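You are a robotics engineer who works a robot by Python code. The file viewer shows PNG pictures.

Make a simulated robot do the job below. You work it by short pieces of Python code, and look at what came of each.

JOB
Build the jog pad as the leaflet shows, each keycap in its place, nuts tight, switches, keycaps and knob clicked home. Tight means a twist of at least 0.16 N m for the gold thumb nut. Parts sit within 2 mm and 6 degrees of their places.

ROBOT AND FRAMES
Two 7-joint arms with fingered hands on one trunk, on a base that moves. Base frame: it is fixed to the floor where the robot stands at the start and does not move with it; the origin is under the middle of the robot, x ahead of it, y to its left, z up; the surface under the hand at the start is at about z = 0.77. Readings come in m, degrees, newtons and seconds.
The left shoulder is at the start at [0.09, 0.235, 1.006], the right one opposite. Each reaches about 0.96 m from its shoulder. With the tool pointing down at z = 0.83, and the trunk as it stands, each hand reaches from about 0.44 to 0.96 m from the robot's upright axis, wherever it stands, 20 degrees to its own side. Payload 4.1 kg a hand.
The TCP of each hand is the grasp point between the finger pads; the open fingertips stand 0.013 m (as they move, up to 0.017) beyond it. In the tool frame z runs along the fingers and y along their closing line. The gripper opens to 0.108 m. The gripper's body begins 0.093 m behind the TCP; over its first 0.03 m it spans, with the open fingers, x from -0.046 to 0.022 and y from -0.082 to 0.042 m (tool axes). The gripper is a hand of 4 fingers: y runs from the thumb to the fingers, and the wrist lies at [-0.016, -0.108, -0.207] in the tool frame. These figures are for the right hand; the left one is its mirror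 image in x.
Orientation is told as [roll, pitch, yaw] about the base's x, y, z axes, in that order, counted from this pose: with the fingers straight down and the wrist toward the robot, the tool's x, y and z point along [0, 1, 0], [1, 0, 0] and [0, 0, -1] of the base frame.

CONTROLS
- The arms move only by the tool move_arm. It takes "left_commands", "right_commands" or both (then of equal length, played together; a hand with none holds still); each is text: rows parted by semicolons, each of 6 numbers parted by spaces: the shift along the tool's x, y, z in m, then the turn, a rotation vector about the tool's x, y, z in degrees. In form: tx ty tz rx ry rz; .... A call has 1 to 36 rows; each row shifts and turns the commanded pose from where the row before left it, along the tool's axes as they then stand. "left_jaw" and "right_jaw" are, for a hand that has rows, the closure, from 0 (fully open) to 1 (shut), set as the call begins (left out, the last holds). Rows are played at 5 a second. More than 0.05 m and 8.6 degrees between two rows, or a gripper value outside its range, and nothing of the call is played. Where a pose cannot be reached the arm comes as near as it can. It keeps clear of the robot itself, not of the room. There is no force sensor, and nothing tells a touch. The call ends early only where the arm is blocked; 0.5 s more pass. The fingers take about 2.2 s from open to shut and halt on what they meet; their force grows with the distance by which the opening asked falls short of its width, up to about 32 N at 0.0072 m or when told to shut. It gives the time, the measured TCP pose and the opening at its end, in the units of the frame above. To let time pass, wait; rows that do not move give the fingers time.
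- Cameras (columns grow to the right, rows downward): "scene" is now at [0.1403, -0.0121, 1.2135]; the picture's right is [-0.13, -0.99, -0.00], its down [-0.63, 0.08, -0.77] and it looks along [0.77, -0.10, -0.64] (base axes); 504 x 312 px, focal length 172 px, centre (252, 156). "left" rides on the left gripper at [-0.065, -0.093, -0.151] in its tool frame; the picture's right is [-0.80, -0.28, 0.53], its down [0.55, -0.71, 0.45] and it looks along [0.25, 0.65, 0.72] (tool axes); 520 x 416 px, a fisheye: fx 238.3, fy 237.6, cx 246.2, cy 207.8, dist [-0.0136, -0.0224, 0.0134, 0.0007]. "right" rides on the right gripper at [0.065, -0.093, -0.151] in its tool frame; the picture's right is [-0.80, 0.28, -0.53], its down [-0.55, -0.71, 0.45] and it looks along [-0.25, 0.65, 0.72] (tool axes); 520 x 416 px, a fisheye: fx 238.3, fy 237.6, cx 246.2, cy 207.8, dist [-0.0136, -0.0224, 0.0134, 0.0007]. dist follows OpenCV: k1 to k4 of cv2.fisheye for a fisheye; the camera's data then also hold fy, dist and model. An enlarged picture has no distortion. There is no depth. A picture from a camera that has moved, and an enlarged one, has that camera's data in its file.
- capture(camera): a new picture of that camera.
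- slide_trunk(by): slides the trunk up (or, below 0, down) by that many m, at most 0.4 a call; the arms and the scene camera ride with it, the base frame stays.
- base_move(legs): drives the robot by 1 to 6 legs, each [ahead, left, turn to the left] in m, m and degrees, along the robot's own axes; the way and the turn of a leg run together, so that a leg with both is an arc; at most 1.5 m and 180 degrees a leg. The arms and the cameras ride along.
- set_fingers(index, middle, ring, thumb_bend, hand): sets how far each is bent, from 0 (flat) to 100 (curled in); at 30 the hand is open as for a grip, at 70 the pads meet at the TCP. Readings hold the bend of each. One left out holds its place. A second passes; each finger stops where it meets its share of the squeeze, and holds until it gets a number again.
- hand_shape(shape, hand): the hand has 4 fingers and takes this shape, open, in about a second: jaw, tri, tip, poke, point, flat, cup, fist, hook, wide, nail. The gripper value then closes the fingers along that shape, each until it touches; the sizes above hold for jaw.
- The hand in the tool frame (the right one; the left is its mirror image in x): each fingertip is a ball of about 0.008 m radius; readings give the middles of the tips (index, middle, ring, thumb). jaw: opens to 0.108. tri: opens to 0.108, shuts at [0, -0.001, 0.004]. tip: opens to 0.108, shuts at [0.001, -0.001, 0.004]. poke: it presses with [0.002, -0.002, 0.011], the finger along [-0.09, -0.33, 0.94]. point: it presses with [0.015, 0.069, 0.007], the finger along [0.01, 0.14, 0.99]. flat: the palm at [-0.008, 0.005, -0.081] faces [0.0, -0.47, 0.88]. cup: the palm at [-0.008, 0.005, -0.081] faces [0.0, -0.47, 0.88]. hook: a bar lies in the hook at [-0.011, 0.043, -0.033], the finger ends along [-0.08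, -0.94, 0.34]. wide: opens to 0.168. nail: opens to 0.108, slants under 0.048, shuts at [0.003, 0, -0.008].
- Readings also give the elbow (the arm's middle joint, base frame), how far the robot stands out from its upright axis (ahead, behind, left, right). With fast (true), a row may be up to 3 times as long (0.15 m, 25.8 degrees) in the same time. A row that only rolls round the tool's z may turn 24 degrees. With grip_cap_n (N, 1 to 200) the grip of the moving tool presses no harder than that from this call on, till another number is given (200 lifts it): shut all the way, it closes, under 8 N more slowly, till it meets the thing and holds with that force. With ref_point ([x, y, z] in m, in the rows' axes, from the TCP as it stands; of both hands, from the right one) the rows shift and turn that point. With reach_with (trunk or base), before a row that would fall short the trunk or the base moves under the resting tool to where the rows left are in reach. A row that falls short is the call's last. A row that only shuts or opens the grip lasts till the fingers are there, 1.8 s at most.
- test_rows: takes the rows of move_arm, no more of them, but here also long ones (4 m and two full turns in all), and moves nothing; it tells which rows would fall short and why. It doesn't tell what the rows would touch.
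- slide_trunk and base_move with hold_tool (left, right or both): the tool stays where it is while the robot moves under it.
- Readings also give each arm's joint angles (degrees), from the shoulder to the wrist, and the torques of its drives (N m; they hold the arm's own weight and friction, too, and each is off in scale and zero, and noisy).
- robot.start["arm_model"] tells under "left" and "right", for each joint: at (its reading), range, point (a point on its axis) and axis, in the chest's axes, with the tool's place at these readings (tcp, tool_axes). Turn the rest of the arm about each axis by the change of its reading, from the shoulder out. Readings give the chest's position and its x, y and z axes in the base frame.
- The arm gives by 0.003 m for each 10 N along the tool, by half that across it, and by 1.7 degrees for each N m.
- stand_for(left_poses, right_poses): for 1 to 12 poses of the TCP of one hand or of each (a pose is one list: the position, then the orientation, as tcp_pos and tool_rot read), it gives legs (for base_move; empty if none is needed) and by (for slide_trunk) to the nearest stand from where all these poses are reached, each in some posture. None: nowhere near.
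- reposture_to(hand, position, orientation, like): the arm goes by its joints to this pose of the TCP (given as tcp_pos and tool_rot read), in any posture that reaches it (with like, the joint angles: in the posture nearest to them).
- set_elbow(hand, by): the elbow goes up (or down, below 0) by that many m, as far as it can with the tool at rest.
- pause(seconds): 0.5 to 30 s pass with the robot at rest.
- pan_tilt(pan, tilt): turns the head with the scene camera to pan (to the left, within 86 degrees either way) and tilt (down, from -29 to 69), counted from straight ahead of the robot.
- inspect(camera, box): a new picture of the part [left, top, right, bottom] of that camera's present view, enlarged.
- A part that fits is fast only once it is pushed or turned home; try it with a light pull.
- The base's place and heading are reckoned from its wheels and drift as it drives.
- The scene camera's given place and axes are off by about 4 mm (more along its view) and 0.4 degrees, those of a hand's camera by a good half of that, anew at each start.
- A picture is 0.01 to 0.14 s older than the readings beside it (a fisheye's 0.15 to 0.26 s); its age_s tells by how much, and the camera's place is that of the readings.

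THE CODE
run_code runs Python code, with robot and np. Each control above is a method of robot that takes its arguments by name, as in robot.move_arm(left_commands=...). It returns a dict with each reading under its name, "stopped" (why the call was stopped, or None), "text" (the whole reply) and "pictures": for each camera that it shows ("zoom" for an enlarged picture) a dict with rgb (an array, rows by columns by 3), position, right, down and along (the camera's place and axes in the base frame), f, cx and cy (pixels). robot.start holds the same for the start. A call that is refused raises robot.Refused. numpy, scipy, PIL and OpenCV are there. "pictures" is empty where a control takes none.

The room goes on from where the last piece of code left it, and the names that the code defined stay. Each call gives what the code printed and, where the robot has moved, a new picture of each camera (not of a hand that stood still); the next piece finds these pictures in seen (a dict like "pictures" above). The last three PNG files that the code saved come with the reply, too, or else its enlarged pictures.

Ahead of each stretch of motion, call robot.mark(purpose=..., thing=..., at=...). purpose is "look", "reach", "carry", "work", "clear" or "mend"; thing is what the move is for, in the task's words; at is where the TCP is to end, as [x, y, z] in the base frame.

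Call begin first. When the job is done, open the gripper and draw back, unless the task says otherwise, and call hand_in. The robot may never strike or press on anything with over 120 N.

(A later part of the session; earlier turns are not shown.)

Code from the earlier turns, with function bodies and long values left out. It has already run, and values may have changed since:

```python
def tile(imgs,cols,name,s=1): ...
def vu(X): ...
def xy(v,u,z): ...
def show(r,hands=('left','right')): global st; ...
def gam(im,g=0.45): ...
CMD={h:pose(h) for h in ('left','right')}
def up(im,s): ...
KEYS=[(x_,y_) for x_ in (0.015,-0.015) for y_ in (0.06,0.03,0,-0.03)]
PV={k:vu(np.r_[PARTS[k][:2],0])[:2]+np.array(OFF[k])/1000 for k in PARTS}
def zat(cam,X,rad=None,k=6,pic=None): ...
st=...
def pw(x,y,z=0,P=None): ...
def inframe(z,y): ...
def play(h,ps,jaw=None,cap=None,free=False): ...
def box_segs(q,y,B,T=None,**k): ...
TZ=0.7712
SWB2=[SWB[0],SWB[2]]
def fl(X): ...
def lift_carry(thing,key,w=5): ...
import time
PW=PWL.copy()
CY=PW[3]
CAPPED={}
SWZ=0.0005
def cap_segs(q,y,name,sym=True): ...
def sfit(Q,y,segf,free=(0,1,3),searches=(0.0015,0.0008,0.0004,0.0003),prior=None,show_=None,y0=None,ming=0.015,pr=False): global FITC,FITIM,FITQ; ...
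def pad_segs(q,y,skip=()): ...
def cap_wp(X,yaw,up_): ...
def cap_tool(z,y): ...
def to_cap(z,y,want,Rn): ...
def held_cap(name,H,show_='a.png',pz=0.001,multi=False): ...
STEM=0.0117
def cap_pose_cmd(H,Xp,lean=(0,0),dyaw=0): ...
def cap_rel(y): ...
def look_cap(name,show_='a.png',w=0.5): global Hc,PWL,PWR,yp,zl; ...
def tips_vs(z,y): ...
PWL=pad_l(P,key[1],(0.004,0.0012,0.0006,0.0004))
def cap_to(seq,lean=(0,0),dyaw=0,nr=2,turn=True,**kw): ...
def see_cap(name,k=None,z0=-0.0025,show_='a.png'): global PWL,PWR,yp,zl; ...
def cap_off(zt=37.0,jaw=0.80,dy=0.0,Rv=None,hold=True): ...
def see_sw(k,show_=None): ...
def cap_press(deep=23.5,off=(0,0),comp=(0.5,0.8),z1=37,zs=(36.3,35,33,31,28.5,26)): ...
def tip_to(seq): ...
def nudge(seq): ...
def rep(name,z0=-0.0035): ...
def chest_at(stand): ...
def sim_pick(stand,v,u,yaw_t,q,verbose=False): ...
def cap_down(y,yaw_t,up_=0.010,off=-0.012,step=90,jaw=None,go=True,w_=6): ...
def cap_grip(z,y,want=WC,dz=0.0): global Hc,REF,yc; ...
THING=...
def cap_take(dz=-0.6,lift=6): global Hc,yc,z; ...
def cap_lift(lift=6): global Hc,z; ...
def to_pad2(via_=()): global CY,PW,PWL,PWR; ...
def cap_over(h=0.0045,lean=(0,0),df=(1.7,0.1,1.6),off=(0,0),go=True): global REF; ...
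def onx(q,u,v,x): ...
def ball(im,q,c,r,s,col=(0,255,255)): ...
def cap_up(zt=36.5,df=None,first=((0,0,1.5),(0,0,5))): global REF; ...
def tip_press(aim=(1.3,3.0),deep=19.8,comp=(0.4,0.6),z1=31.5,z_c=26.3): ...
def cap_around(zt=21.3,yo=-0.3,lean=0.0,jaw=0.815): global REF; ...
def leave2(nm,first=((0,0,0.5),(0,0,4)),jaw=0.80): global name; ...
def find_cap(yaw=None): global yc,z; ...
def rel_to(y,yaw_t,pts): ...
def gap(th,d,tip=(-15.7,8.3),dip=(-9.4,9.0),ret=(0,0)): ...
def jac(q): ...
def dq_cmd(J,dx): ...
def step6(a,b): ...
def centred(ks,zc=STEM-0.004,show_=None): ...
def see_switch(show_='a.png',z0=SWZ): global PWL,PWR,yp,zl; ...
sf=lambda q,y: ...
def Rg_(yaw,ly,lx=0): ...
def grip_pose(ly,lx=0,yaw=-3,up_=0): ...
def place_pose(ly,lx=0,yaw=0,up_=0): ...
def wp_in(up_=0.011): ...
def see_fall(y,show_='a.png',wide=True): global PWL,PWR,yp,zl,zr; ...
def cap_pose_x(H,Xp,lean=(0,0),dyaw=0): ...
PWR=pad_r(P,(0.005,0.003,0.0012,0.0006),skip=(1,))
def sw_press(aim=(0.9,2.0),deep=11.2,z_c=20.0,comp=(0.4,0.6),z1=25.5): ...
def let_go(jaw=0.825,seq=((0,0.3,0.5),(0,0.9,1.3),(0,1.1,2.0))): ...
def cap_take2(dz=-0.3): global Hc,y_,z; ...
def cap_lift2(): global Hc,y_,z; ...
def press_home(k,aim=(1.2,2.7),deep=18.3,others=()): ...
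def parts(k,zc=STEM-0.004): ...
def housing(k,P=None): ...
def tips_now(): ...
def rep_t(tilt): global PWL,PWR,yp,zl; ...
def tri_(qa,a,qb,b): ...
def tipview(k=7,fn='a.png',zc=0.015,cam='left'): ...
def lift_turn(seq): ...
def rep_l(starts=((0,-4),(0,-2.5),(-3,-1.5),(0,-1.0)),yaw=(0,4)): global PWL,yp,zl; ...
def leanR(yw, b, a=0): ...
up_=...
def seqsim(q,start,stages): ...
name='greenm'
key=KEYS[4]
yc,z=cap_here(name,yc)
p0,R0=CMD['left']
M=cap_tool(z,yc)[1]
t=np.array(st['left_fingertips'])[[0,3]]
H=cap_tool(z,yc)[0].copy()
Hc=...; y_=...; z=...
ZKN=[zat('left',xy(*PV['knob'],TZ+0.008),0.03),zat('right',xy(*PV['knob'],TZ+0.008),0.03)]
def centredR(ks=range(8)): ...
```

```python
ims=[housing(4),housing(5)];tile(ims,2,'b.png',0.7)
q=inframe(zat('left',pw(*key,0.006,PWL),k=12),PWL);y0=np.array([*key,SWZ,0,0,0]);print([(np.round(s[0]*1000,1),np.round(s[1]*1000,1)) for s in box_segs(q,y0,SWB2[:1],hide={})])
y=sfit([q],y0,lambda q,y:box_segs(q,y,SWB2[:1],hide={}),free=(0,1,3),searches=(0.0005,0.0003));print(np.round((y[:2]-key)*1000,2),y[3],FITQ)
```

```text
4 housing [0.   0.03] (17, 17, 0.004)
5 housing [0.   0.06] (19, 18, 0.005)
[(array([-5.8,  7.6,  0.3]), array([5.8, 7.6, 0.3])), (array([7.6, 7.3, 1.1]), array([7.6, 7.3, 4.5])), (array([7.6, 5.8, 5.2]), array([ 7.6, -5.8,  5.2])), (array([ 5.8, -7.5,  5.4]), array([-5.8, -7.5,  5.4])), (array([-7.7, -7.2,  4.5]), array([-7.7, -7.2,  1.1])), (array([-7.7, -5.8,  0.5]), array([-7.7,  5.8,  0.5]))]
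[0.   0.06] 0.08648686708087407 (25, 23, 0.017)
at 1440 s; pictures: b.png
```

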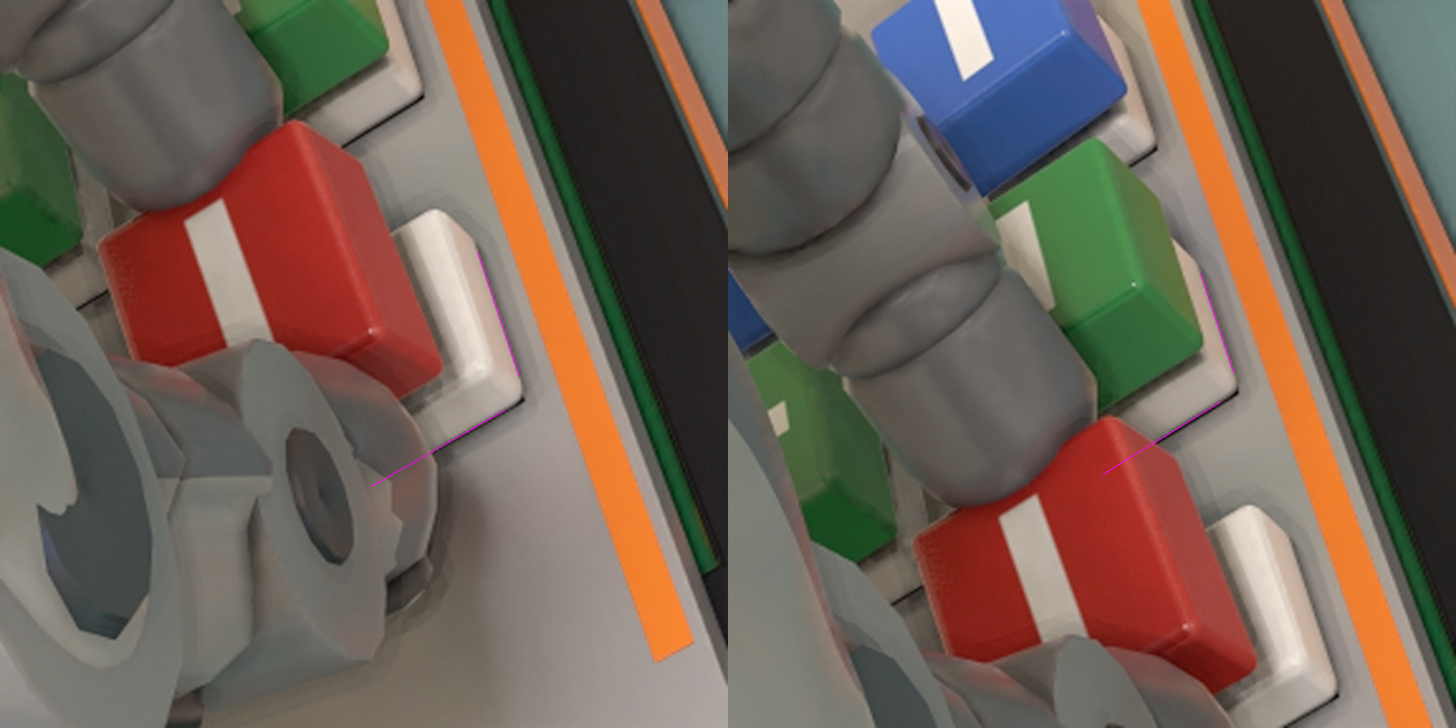

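```python
cap_to([(1.0,1.5,2.0),(0.1,0.5,1.7),(-0.1,0.3,1.2)],lean=(0,13));time.sleep(0.4);look_cap(name)
```

```text
t 1441.3 stopped None base [0.2738, -0.2487, -45.2] chest [0.2799, -0.2484, 1.1948]
left [0.9312, -0.4919, 0.8126] vu [ 0.3821 -0.5441  0.8126] [0.0, -12.1, -79.4] w 0.0165 q [24.6, 61.7, -43.3, 110.2, 47.1, -35.4, 18.1]
  rows 3 err mm [ 0.4 -1.  -0.5] deg [-0.02  0.11 -0.06] [64.0, 100.0, 100.0, 65.0]
  CAP [0.29 0.41 1.4 ] yaw -0.1 axis [ 0.  12.8] | mono [0.23 0.53 1.53] (66, 62, 0.027) right dx,dy [ 0.04 -0.25] (73, 67, 0.062) dz -0.26 top in tool [-0.5 -0.7  2.5] pad (545, 514, 0.08)
  F [0.1 0.3 1.1] tips [[-16.0, 46.6, 25.6], [-14.7, 76.5, 20.1]]
  tool in plate [-14.2   62.44  25.38] cmd [-15.16  63.58  25.14] diff [ 0.96 -1.14  0.25] PWL [-0.67  1.42 -2.11] [10.15  0.19  0.04]
at 1441 s; pictures: scene, a.png
```

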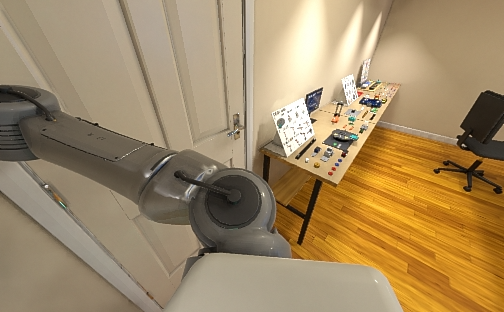

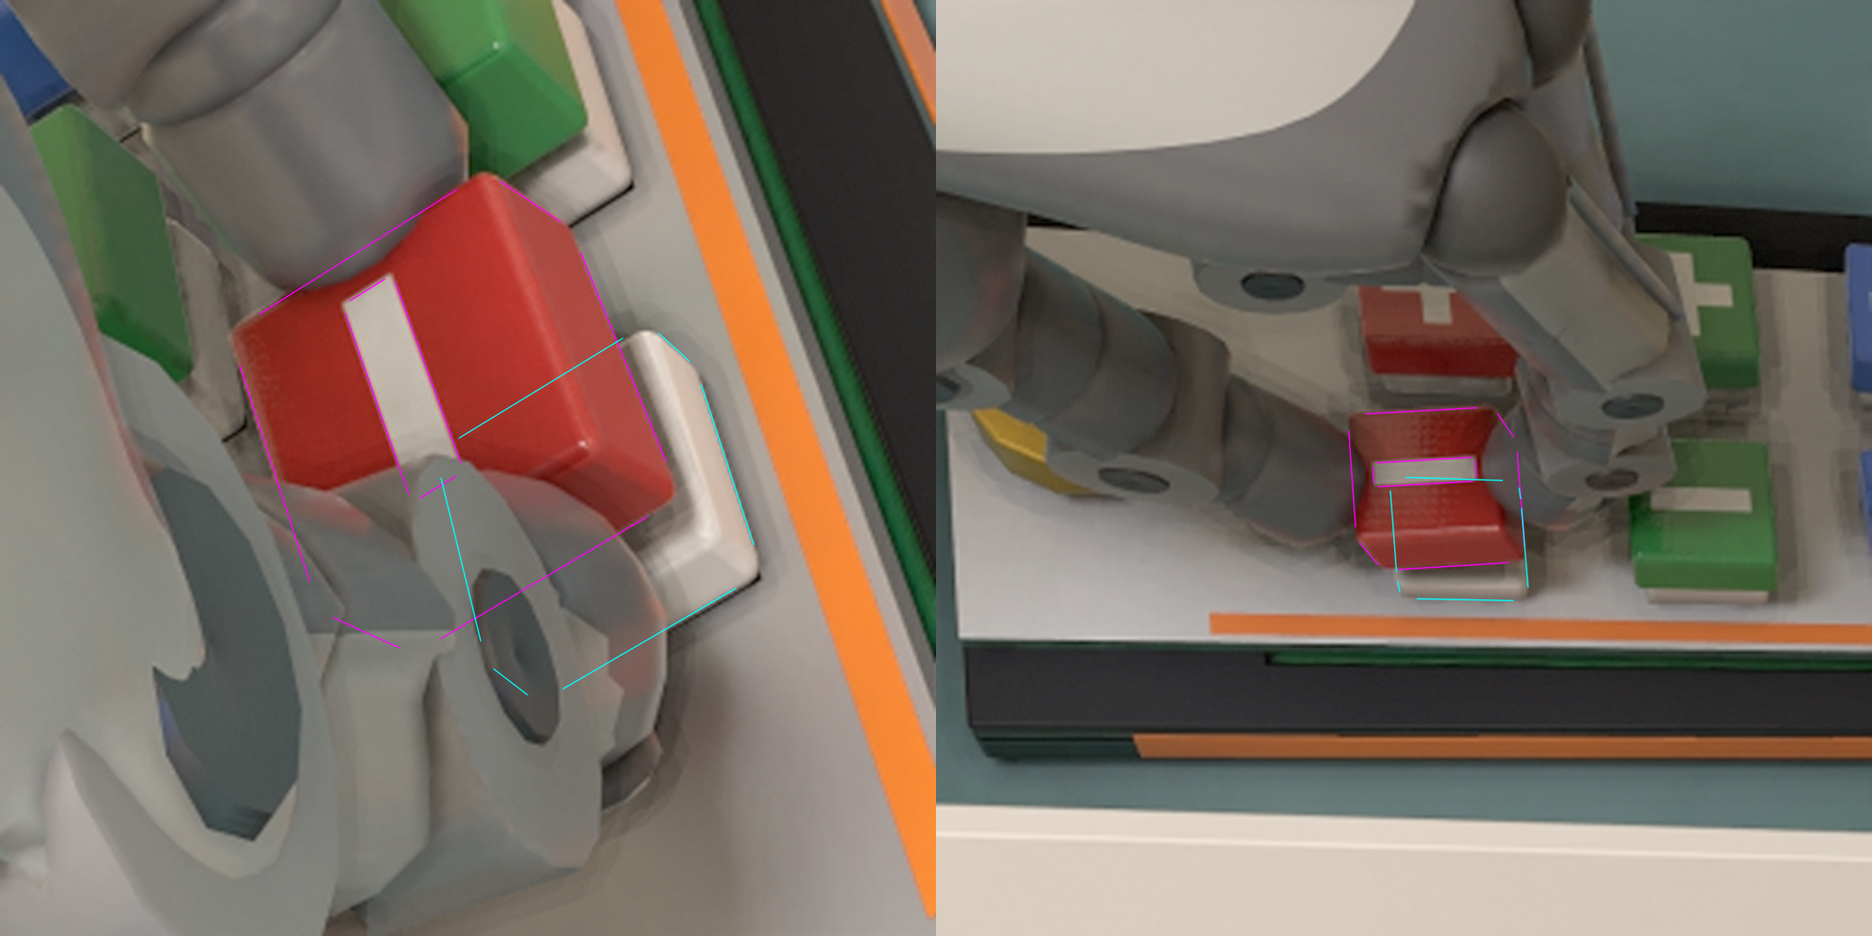

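```python
nudge([(-0.2,-0.1,-0.8),(-0.3,-0.15,-1.7),(-0.3,-0.15,-2.1)]);time.sleep(0.4);look_cap(name)
```

```text
t 1442.4 stopped None base [0.2738, -0.2487, -45.2] chest [0.2799, -0.2483, 1.1948]
left [0.9297, -0.4902, 0.8096] vu [ 0.3809 -0.5422  0.8096] [0.0, -12.1, -79.4] w 0.0158 q [24.5, 61.5, -43.3, 110.2, 46.8, -35.4, 18.2]
  rows 3 err mm [-0.8  0.9 -1.4] deg [-0.02  0.11 -0.06] [64.0, 100.0, 100.0, 64.0]
  CAP [-1.14  0.67 -0.33] yaw -0.7 axis [-0.   9.2] | mono [-1.21  0.82 -0.17] (67, 63, 0.023) right dx,dy [-0.01 -0.31] (75, 67, 0.033) dz -0.33 top in tool [-0.6 -0.4  2.6] pad (528, 501, 0.078)
  F [0.3 1.  1.4] tips [[-17.3, 46.6, 24.0], [-16.0, 76.5, 18.5]]
  tool in plate [-15.51  62.39  23.8 ] cmd [-15.46  63.43  23.04] diff [-0.04 -1.04  0.76] PWL [ 0.71  1.99 -0.67] [10.25  0.17  0.05]
at 1442 s; pictures: scene, a.png
```

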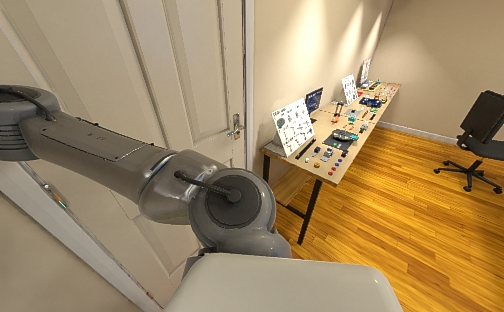

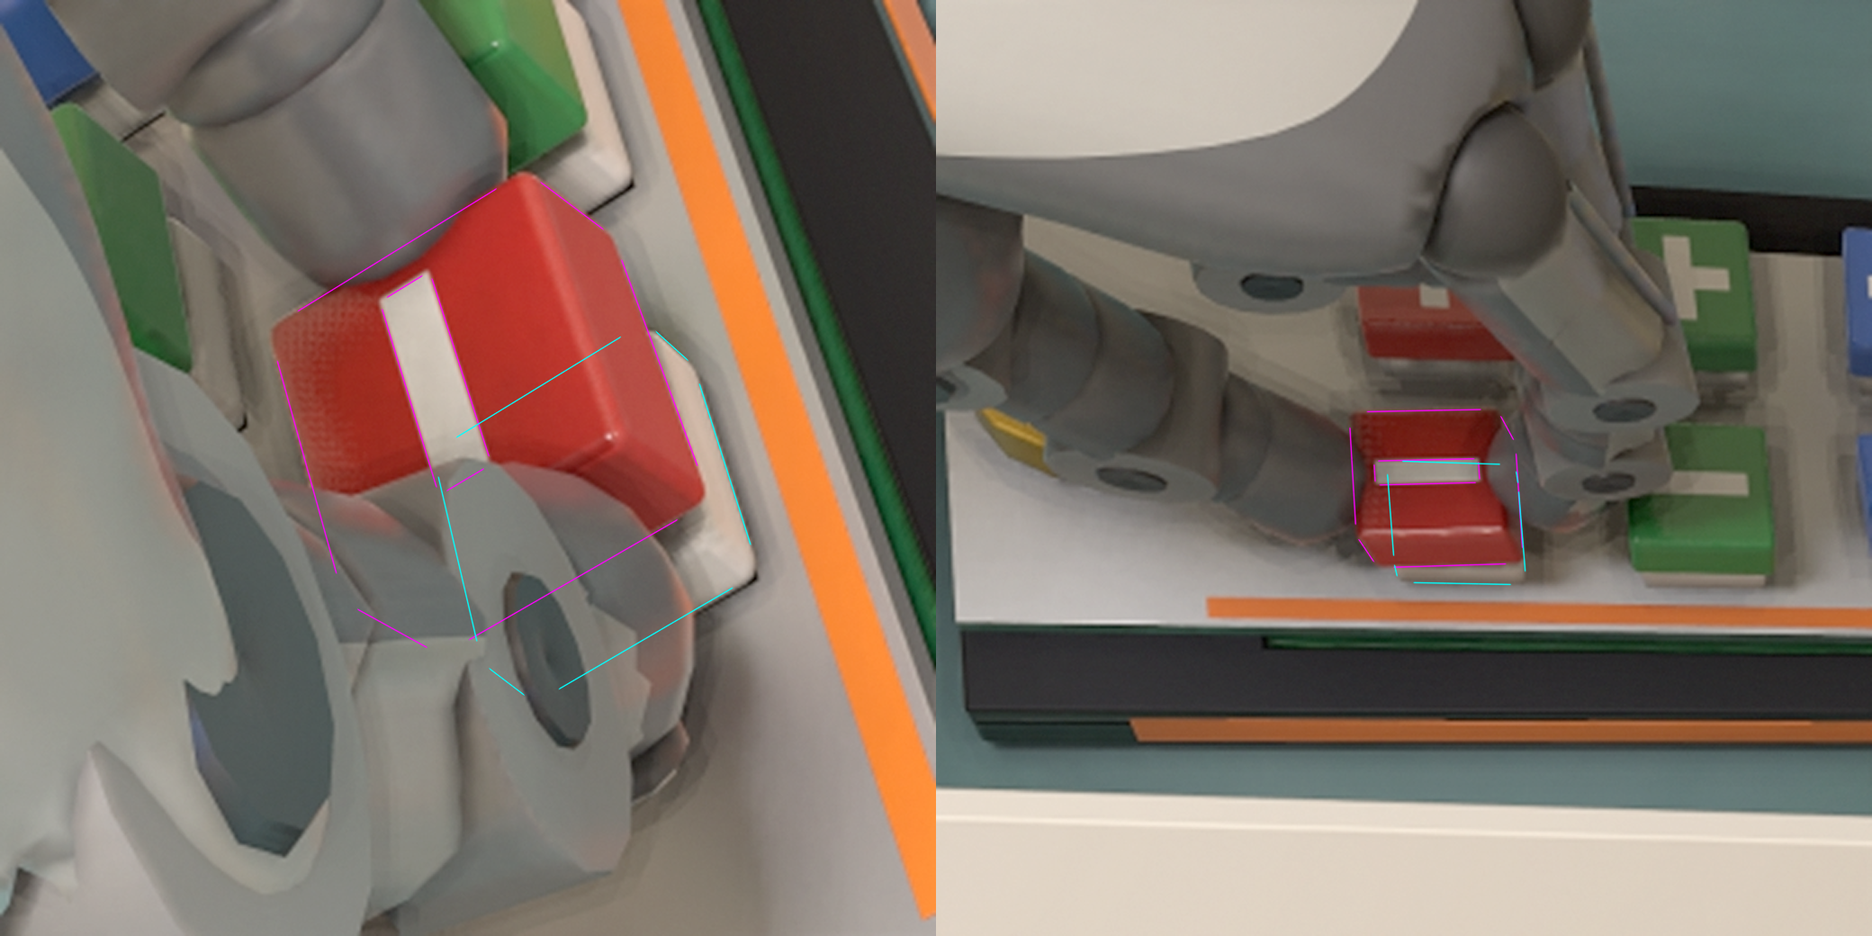

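```python
nudge([(0.5,-0.25,0.2),(1.0,-0.5,0.1),(1.1,-0.6,-0.1)]);time.sleep(0.4);look_cap(name)
```

```text
t 1443.5 stopped None base [0.2738, -0.2487, -45.2] chest [0.2799, -0.2485, 1.1948]
left [0.9315, -0.4907, 0.811] vu [ 0.3826 -0.5429  0.811 ] [0.0, -12.1, -79.4] w 0.0154 q [24.6, 61.5, -43.5, 109.8, 47.1, -35.2, 17.9]
  rows 3 err mm [-0.2  0.8  0.1] deg [-0.02  0.11 -0.06] [63.0, 100.0, 100.0, 64.0]
  CAP [-0.06 -0.19 -0.93] yaw -1.0 axis [1.7 8.6] | mono [-0.17  0.03 -0.68] (68, 63, 0.025) right dx,dy [ 0.1  -0.45] (74, 62, 0.058) dz -0.48 top in tool [-0.8 -0.2  2.8] pad (533, 504, 0.079)
  F [ 0.6 -0.6  0.6] tips [[-14.5, 46.2, 22.3], [-14.4, 75.8, 18.1]]
  tool in plate [-13.94  61.71  23.36] cmd [-14.36  62.83  22.94] diff [ 0.43 -1.12  0.42] PWL [ 0.42  0.33 -0.43] [10.24  0.06  0.09]
at 1443 s; pictures: scene, a.png
```

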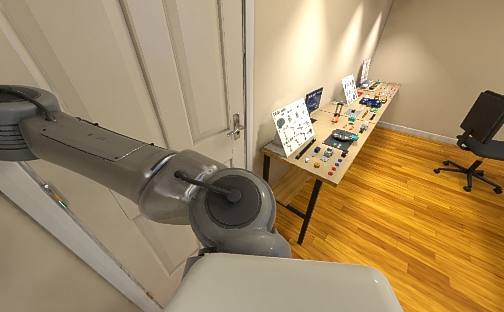

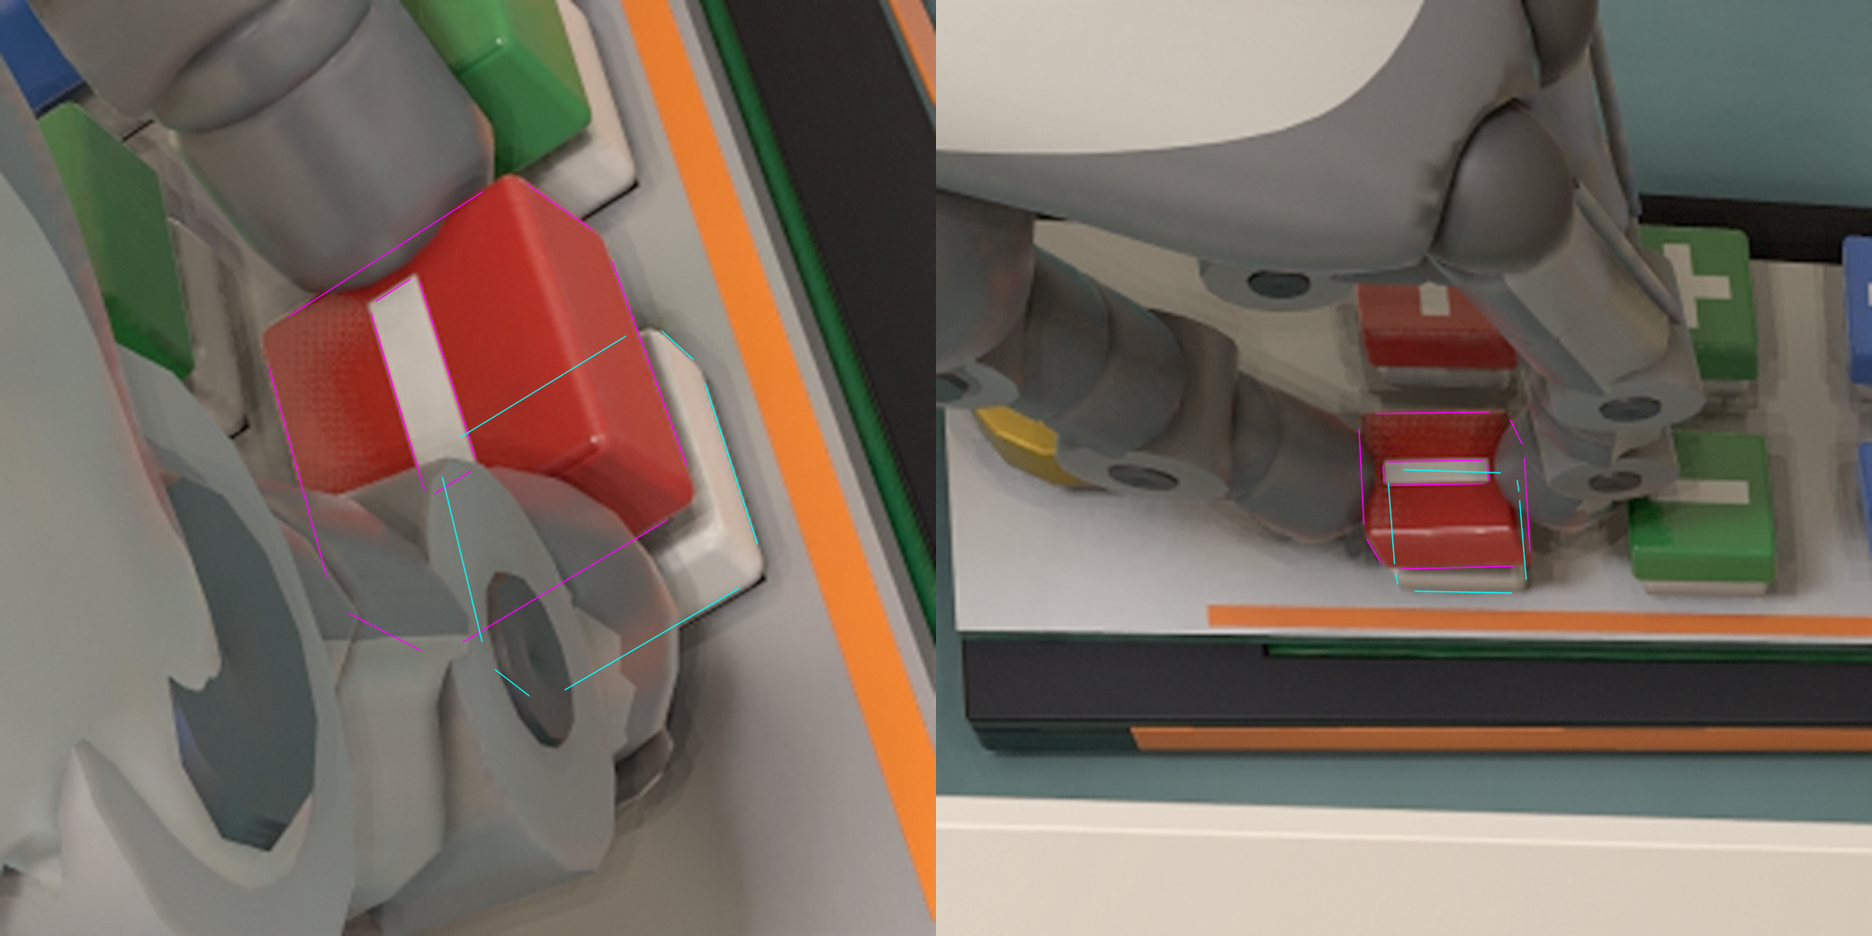

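```python
robot.mark(purpose='clear',thing=THING[name],at=fl(CMD['left'][0]+up_*0.002));let_go(seq=((-0.2,0.3,0.5),(-0.3,0.9,1.3),(-0.3,1.1,2.0)))
```

```text
t 1444.9 stopped None base [0.2738, -0.2487, -45.2] chest [0.28, -0.2483, 1.1948]
left [0.9307, -0.4912, 0.8137] vu [ 0.3817 -0.5433  0.8137] [0.0, -12.1, -79.4] w 0.0187 q [24.6, 61.7, -43.3, 110.3, 47.1, -35.5, 18.2]
  rows 3 err mm [-0.5 -0.7  0.8] deg [-0.02  0.11 -0.06] [62.0, 100.0, 100.0, 63.0]
  cap 4 [-1.    0.16  4.54] yaw 1.1 axis [0.2 5.3] (116, 83, 0.072)
  tool in plate [-13.81  64.06  25.12] cmd [-14.66  63.93  24.94] diff [0.85 0.13 0.19] PWL [-0.55  0.04  0.07] [10.44  0.28  0.43]
  tips [[0.3, -13.8, 24.3], [1.1, 18.9, 19.5]] F [-0.7 -0.2 -0.4]
[[-1.0, 17.2, 4.7], [0.0, -15.7, 2.3]]
at 1445 s; pictures: scene, left, a.png
```

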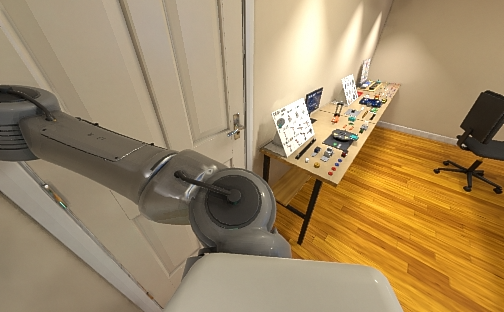

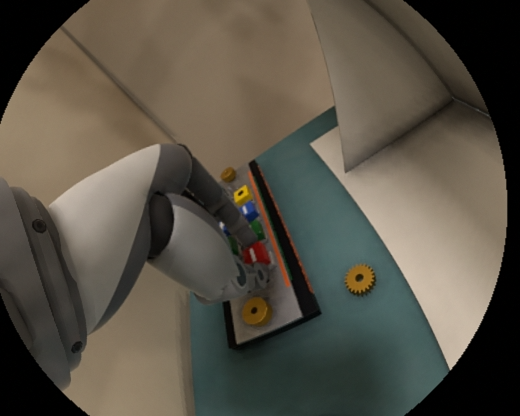

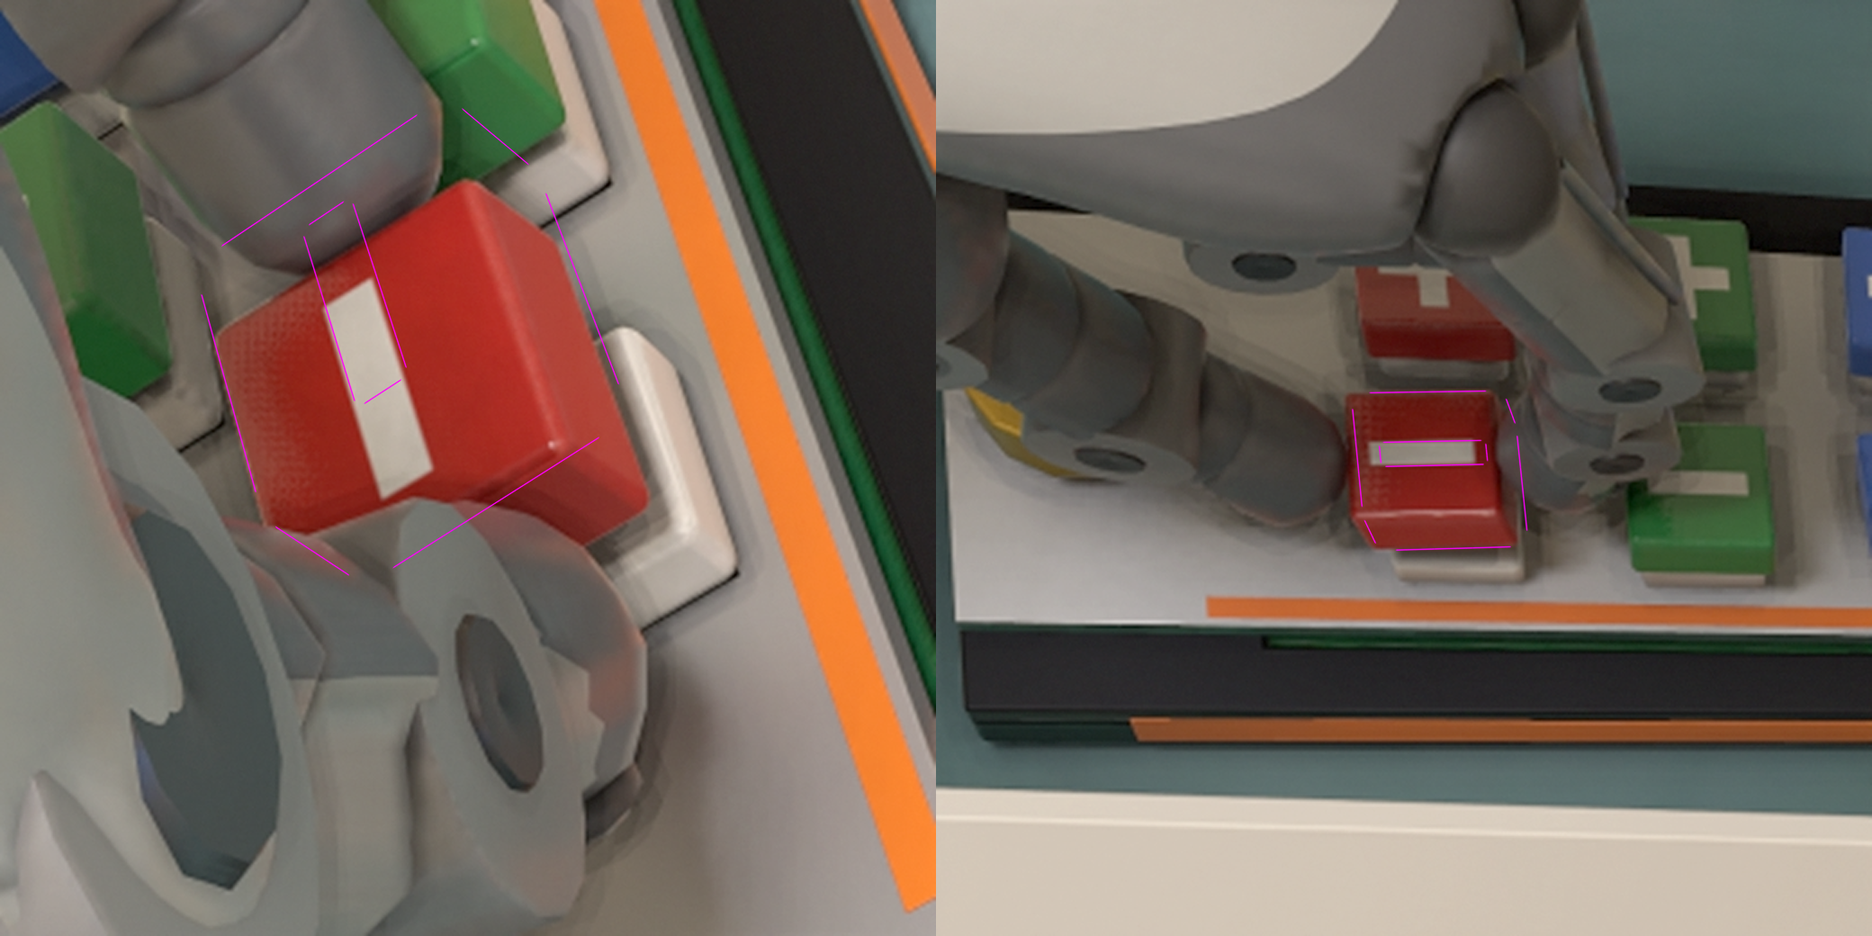

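```python
look_cap(name);show(robot.pause(seconds=0.5),());print(st['clock'],st['left_width'],st['left_bend'],np.round(np.array(st['left_fingertips'])[[0,3]]*1000,1).tolist());look_cap(name)
```

```text
CAP [0.57 1.12 0.92] yaw -0.6 axis [0.4 8.6] | mono [0.51 1.23 1.05] (78, 77, 0.025) right dx,dy [ 0.16 -0.23] (84, 80, 0.041) dz -0.25 top in tool [-0.5 -0.4  2.6] pad (535, 503, 0.082)
  F [-0.7 -0.2 -0.4] tips [[-14.7, 45.0, 24.1], [-13.9, 77.7, 19.5]]
  tool in plate [-13.83  62.79  25.05] cmd [-14.66  63.93  24.94] diff [ 0.83 -1.14  0.11] PWL [-0.72  1.08  0.61] [10.26  0.27  0.02]
t 1445.4 stopped None base [0.2738, -0.2487, -45.2] chest [0.28, -0.2483, 1.1948]
1445.4 0.0187 [62.0, 100.0, 100.0, 63.0] [[-1.0, 17.2, 4.7], [0.0, -15.7, 2.3]]
  CAP [-0.28  0.31  1.73] yaw -0.6 axis [0.4 8.6] | mono [-0.37  0.48  1.92] (77, 77, 0.022) right dx,dy [ 0.09 -0.35] (84, 74, 0.068) dz -0.38 top in tool [-0.5 -0.4  2.7] pad (538, 506, 0.078)
  F [-0.2 -0.2  0.4] tips [[-15.5, 44.2, 24.9], [-14.8, 76.9, 20.3]]
  tool in plate [-14.68  62.    25.88] cmd [-14.66  63.93  24.94] diff [-0.02 -1.92  0.95] PWL [ 0.01  1.72 -0.16] [10.26  0.22  0.  ]
at 1445 s; pictures: scene, a.png
```

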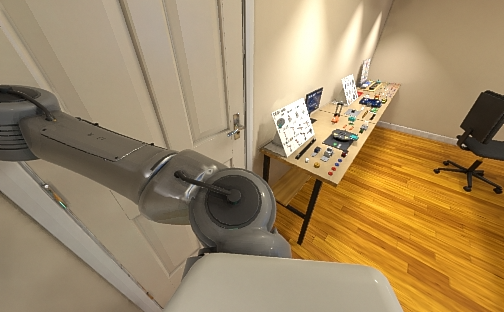

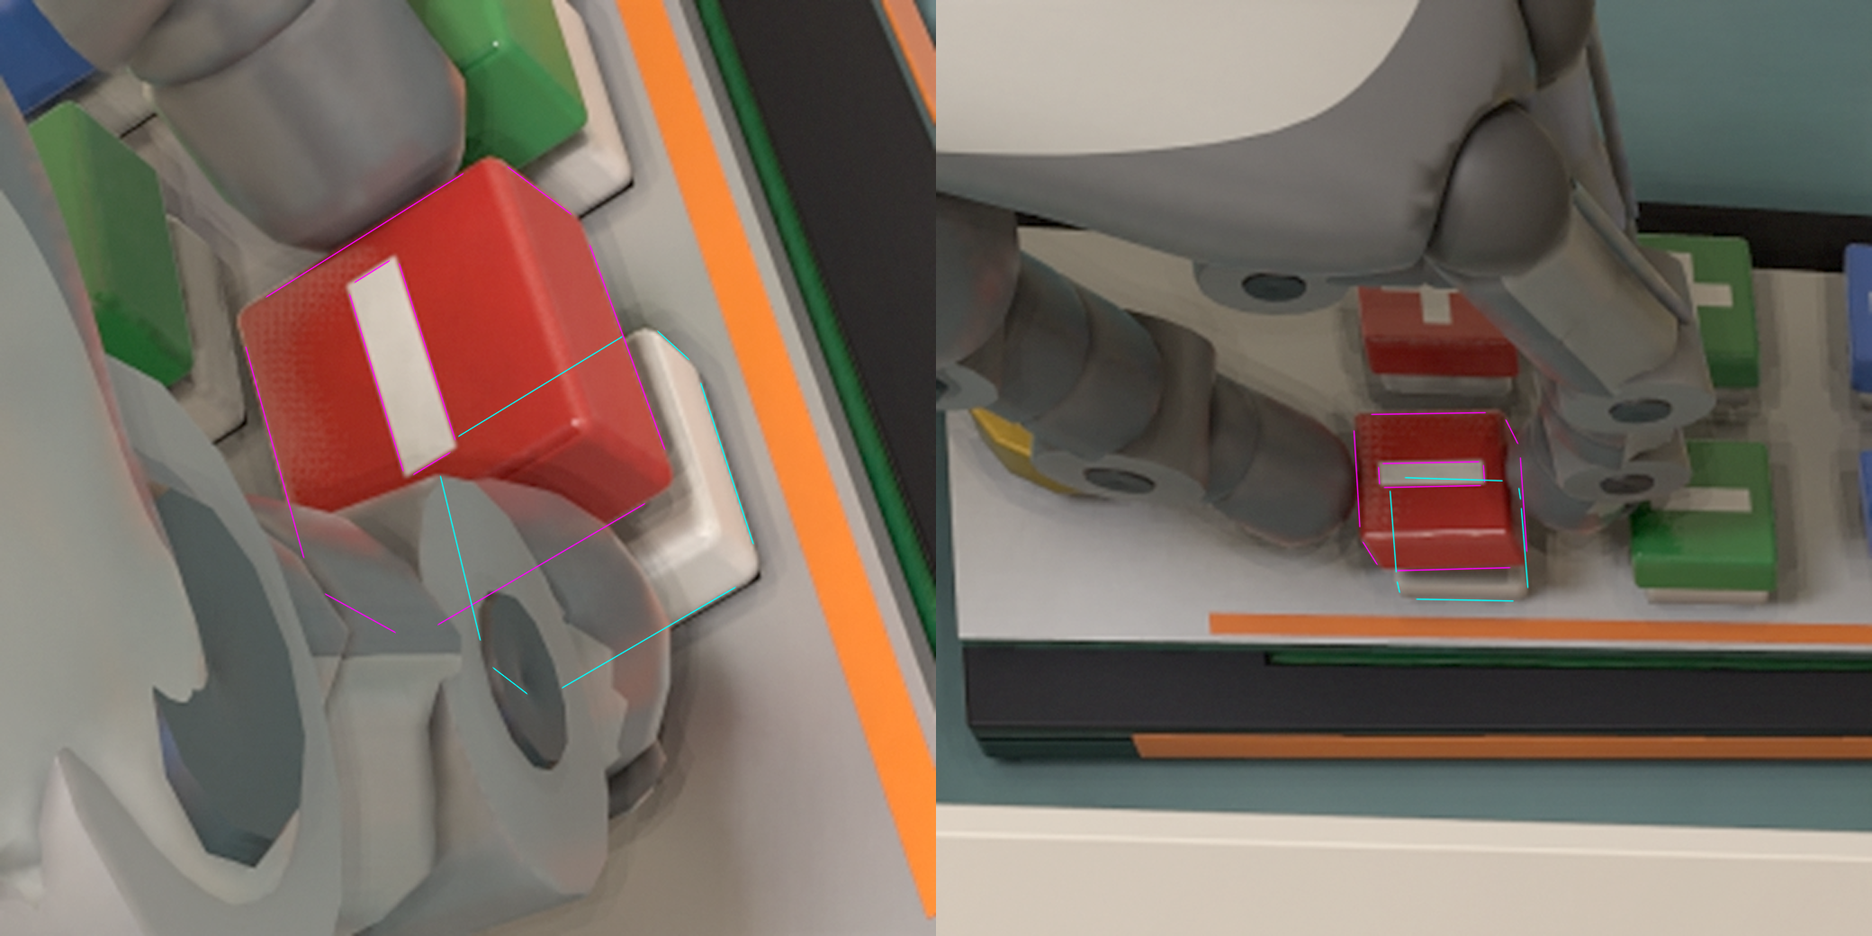

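```python
robot.mark(purpose='mend',thing=THING[name],at=fl(CMD['left'][0]-up_*0.002))
nudge([(0.15,-0.05,-0.9),(0.3,-0.1,-1.9),(0.3,-0.1,-2.4),(0.3,-0.1,-2.4)]);time.sleep(0.6);look_cap(name)
```

```text
t 1446.3 stopped None base [0.2738, -0.2487, -45.2] chest [0.28, -0.2484, 1.1948]
left [0.9318, -0.491, 0.8108] vu [ 0.3828 -0.5433  0.8108] [0.0, -12.1, -79.4] w 0.0187 q [24.6, 61.4, -43.4, 110.0, 46.9, -35.3, 18.0]
  rows 4 err mm [ 0.3 -0.5  0.3] deg [-0.02  0.11 -0.06] [62.0, 100.0, 100.0, 63.0]
  CAP [-0.4   0.01 -0.6 ] yaw -0.7 axis [0.5 8.5] | mono [-0.55  0.29 -0.29] (79, 78, 0.023) right dx,dy [ 0.02 -0.58] (84, 79, 0.069) dz -0.62 top in tool [-0.5 -0.3  2.8] pad (532, 510, 0.081)
  F [-0.  -0.1  0.7] tips [[-15.7, 44.0, 22.7], [-14.9, 76.7, 18.1]]
  tool in plate [-14.83  61.8   23.67] cmd [-14.36  63.83  22.54] diff [-0.47 -2.03  1.14] PWL [ 0.48  0.7  -0.07] [10.24  0.05 -0.01]
at 1446 s; pictures: scene, a.png
```

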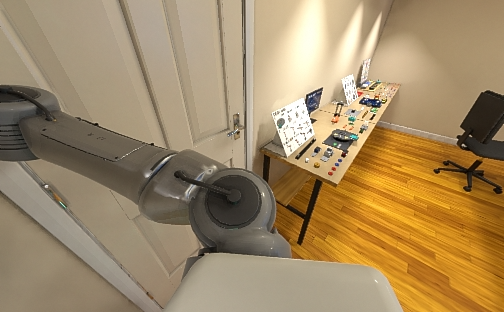

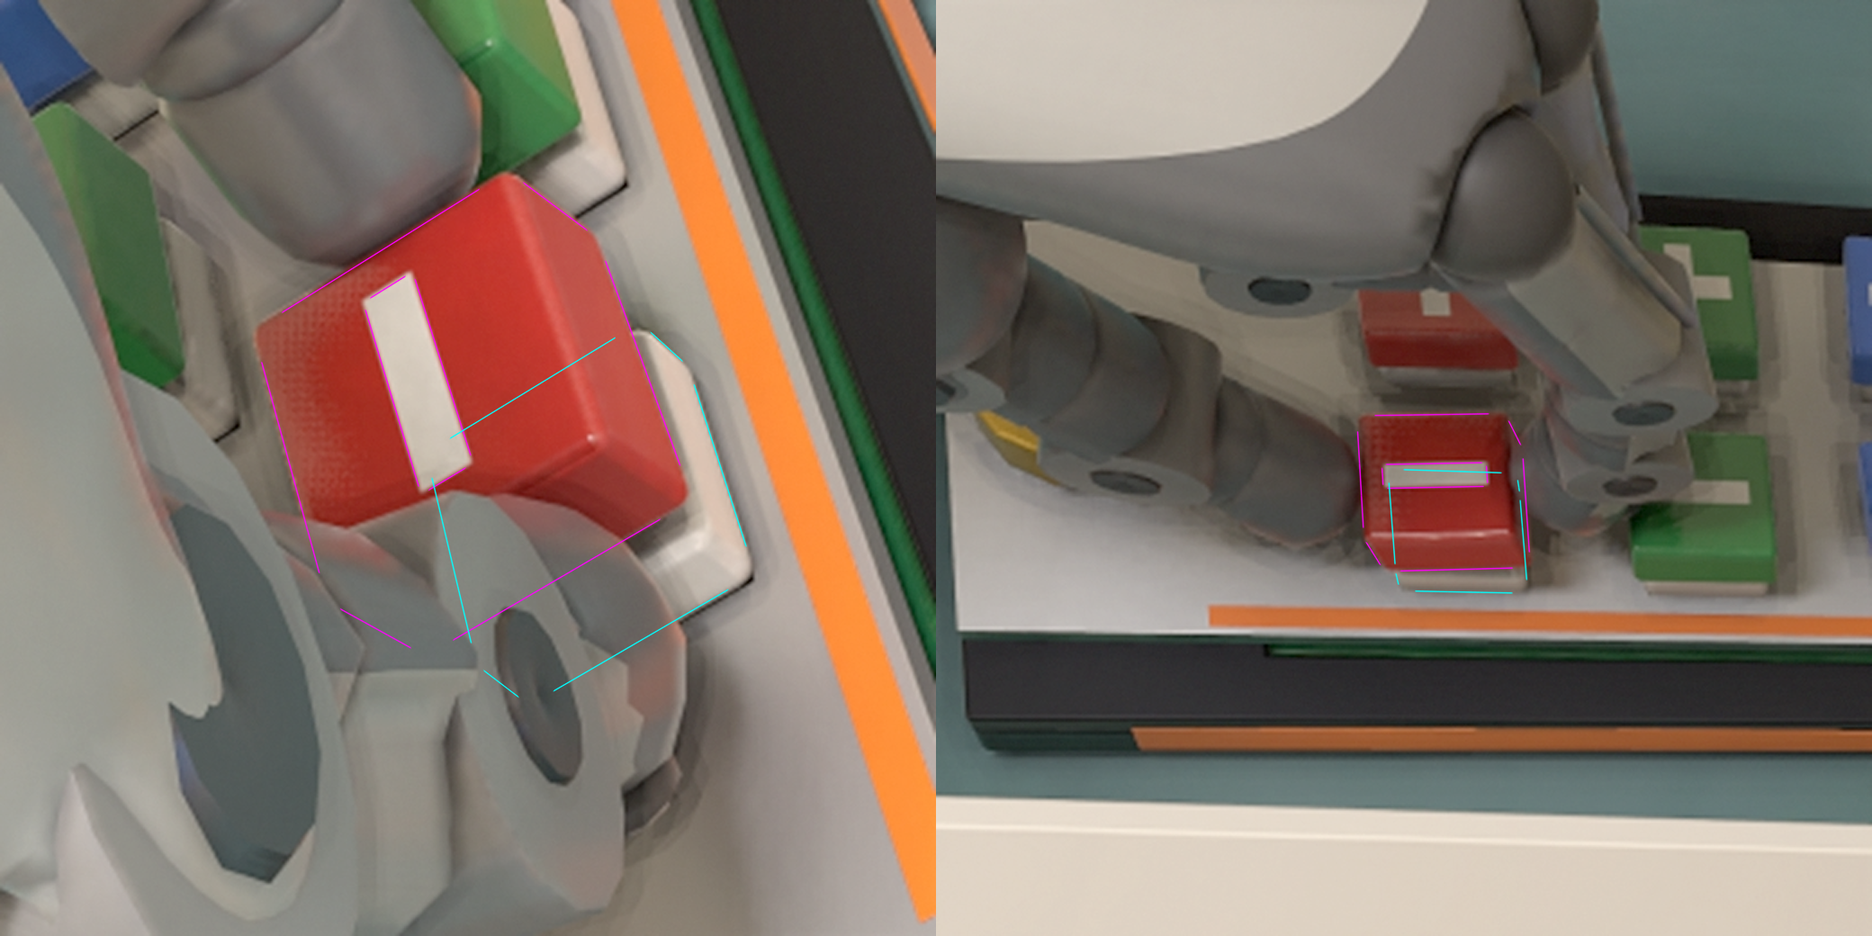

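```python
nudge([(0.3,0.1,-0.2),(0.5,0.2,-0.5)]);time.sleep(0.6);look_cap(name)
```

```text
t 1446.8 stopped None base [0.2738, -0.2487, -45.2] chest [0.28, -0.2484, 1.1948]
left [0.9323, -0.4906, 0.8106] vu [ 0.3834 -0.5429  0.8106] [0.0, -12.1, -79.4] w 0.0187 q [24.6, 61.5, -43.4, 109.9, 47.0, -35.2, 17.9]
  rows 2 err mm [ 0.3 -0.3  0.6] deg [-0.02  0.11 -0.06] [62.0, 100.0, 100.0, 63.0]
  CAP [-0.1  -0.18 -0.8 ] yaw 1.0 axis [0.4 6.6] | mono [-0.19  0.01 -0.59] (78, 78, 0.024) right dx,dy [ 0.05 -0.4 ] (84, 78, 0.051) dz -0.43 top in tool [-0.8  0.4  2.8] pad (539, 511, 0.08)
  F [-0.7 -1.5 -0.7] tips [[-15.9, 43.7, 21.7], [-14.3, 76.8, 17.8]]
  tool in plate [-14.24  61.94  23.34] cmd [-13.86  64.03  22.04] diff [-0.38 -2.09  1.3 ] PWL [ 0.03  1.39 -1.87] [10.27  0.2  -0.  ]
at 1447 s; pictures: scene, a.png
```

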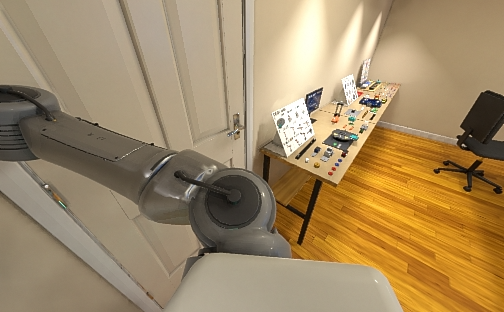

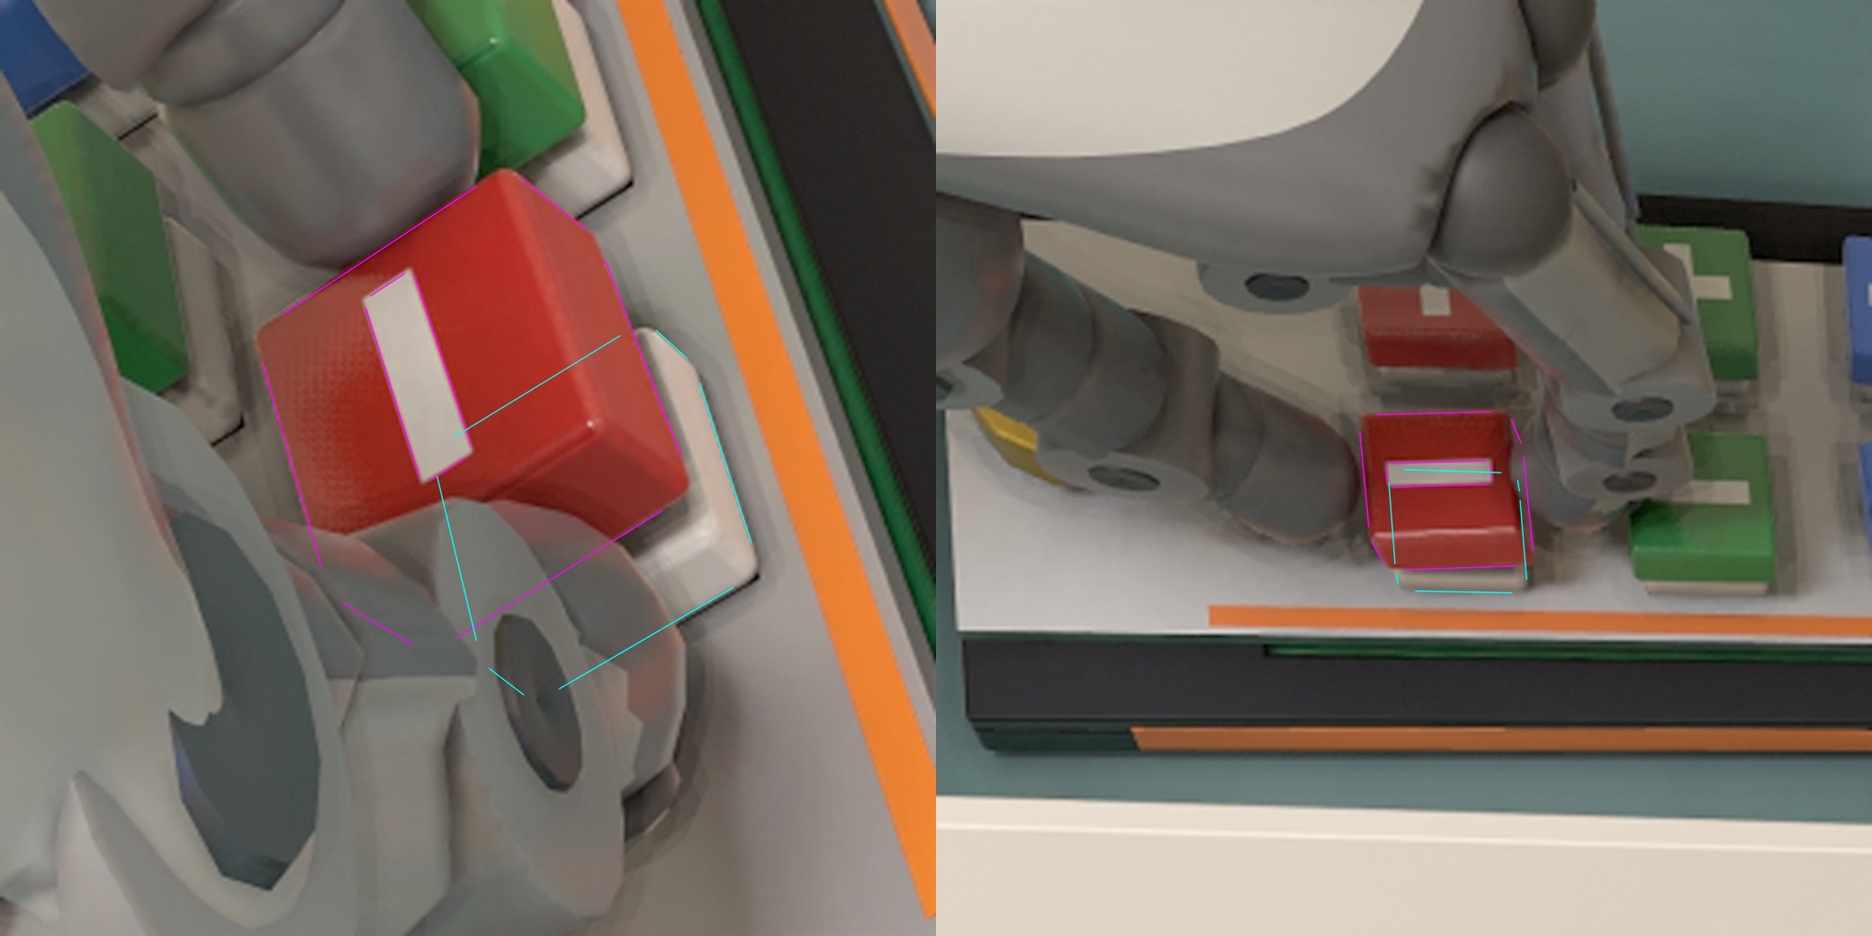

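```python
robot.mark(purpose='clear',thing=THING[name],at=fl(CMD['left'][0]+up_*0.002));let_go(jaw=0.795,seq=((0,0.7,0.5),(0,1.3,1.2),(0,1.4,1.6)))
```

```text
t 1447.9 stopped None base [0.2738, -0.2487, -45.2] chest [0.28, -0.2484, 1.1948]
left [0.931, -0.4894, 0.8103] vu [ 0.3823 -0.5416  0.8103] [0.0, -12.1, -79.4] w 0.0228 q [24.4, 61.7, -43.4, 110.1, 47.1, -35.2, 18.0]
  rows 3 err mm [-0.7 -0.5 -1.3] deg [-0.02  0.11 -0.06] [61.0, 97.0, 99.0, 61.0]
  cap 4 [-0.07 -0.32 -1.68] yaw 0.5 axis [1.1 5.8] (171, 162, 0.036)
  tool in plate [-13.97  63.47  23.89] cmd [-13.86  65.43  23.64] diff [-0.11 -1.95  0.25] PWL [ 0.74  1.89 -1.12] [10.28  0.13  0.06]
  tips [[0.5, -16.8, 23.0], [1.6, 20.0, 16.5]] F [0.  0.2 1. ]
[[-0.7, 19.6, 5.1], [0.7, -17.7, 3.8]]
at 1448 s; pictures: scene, left, a.png
```

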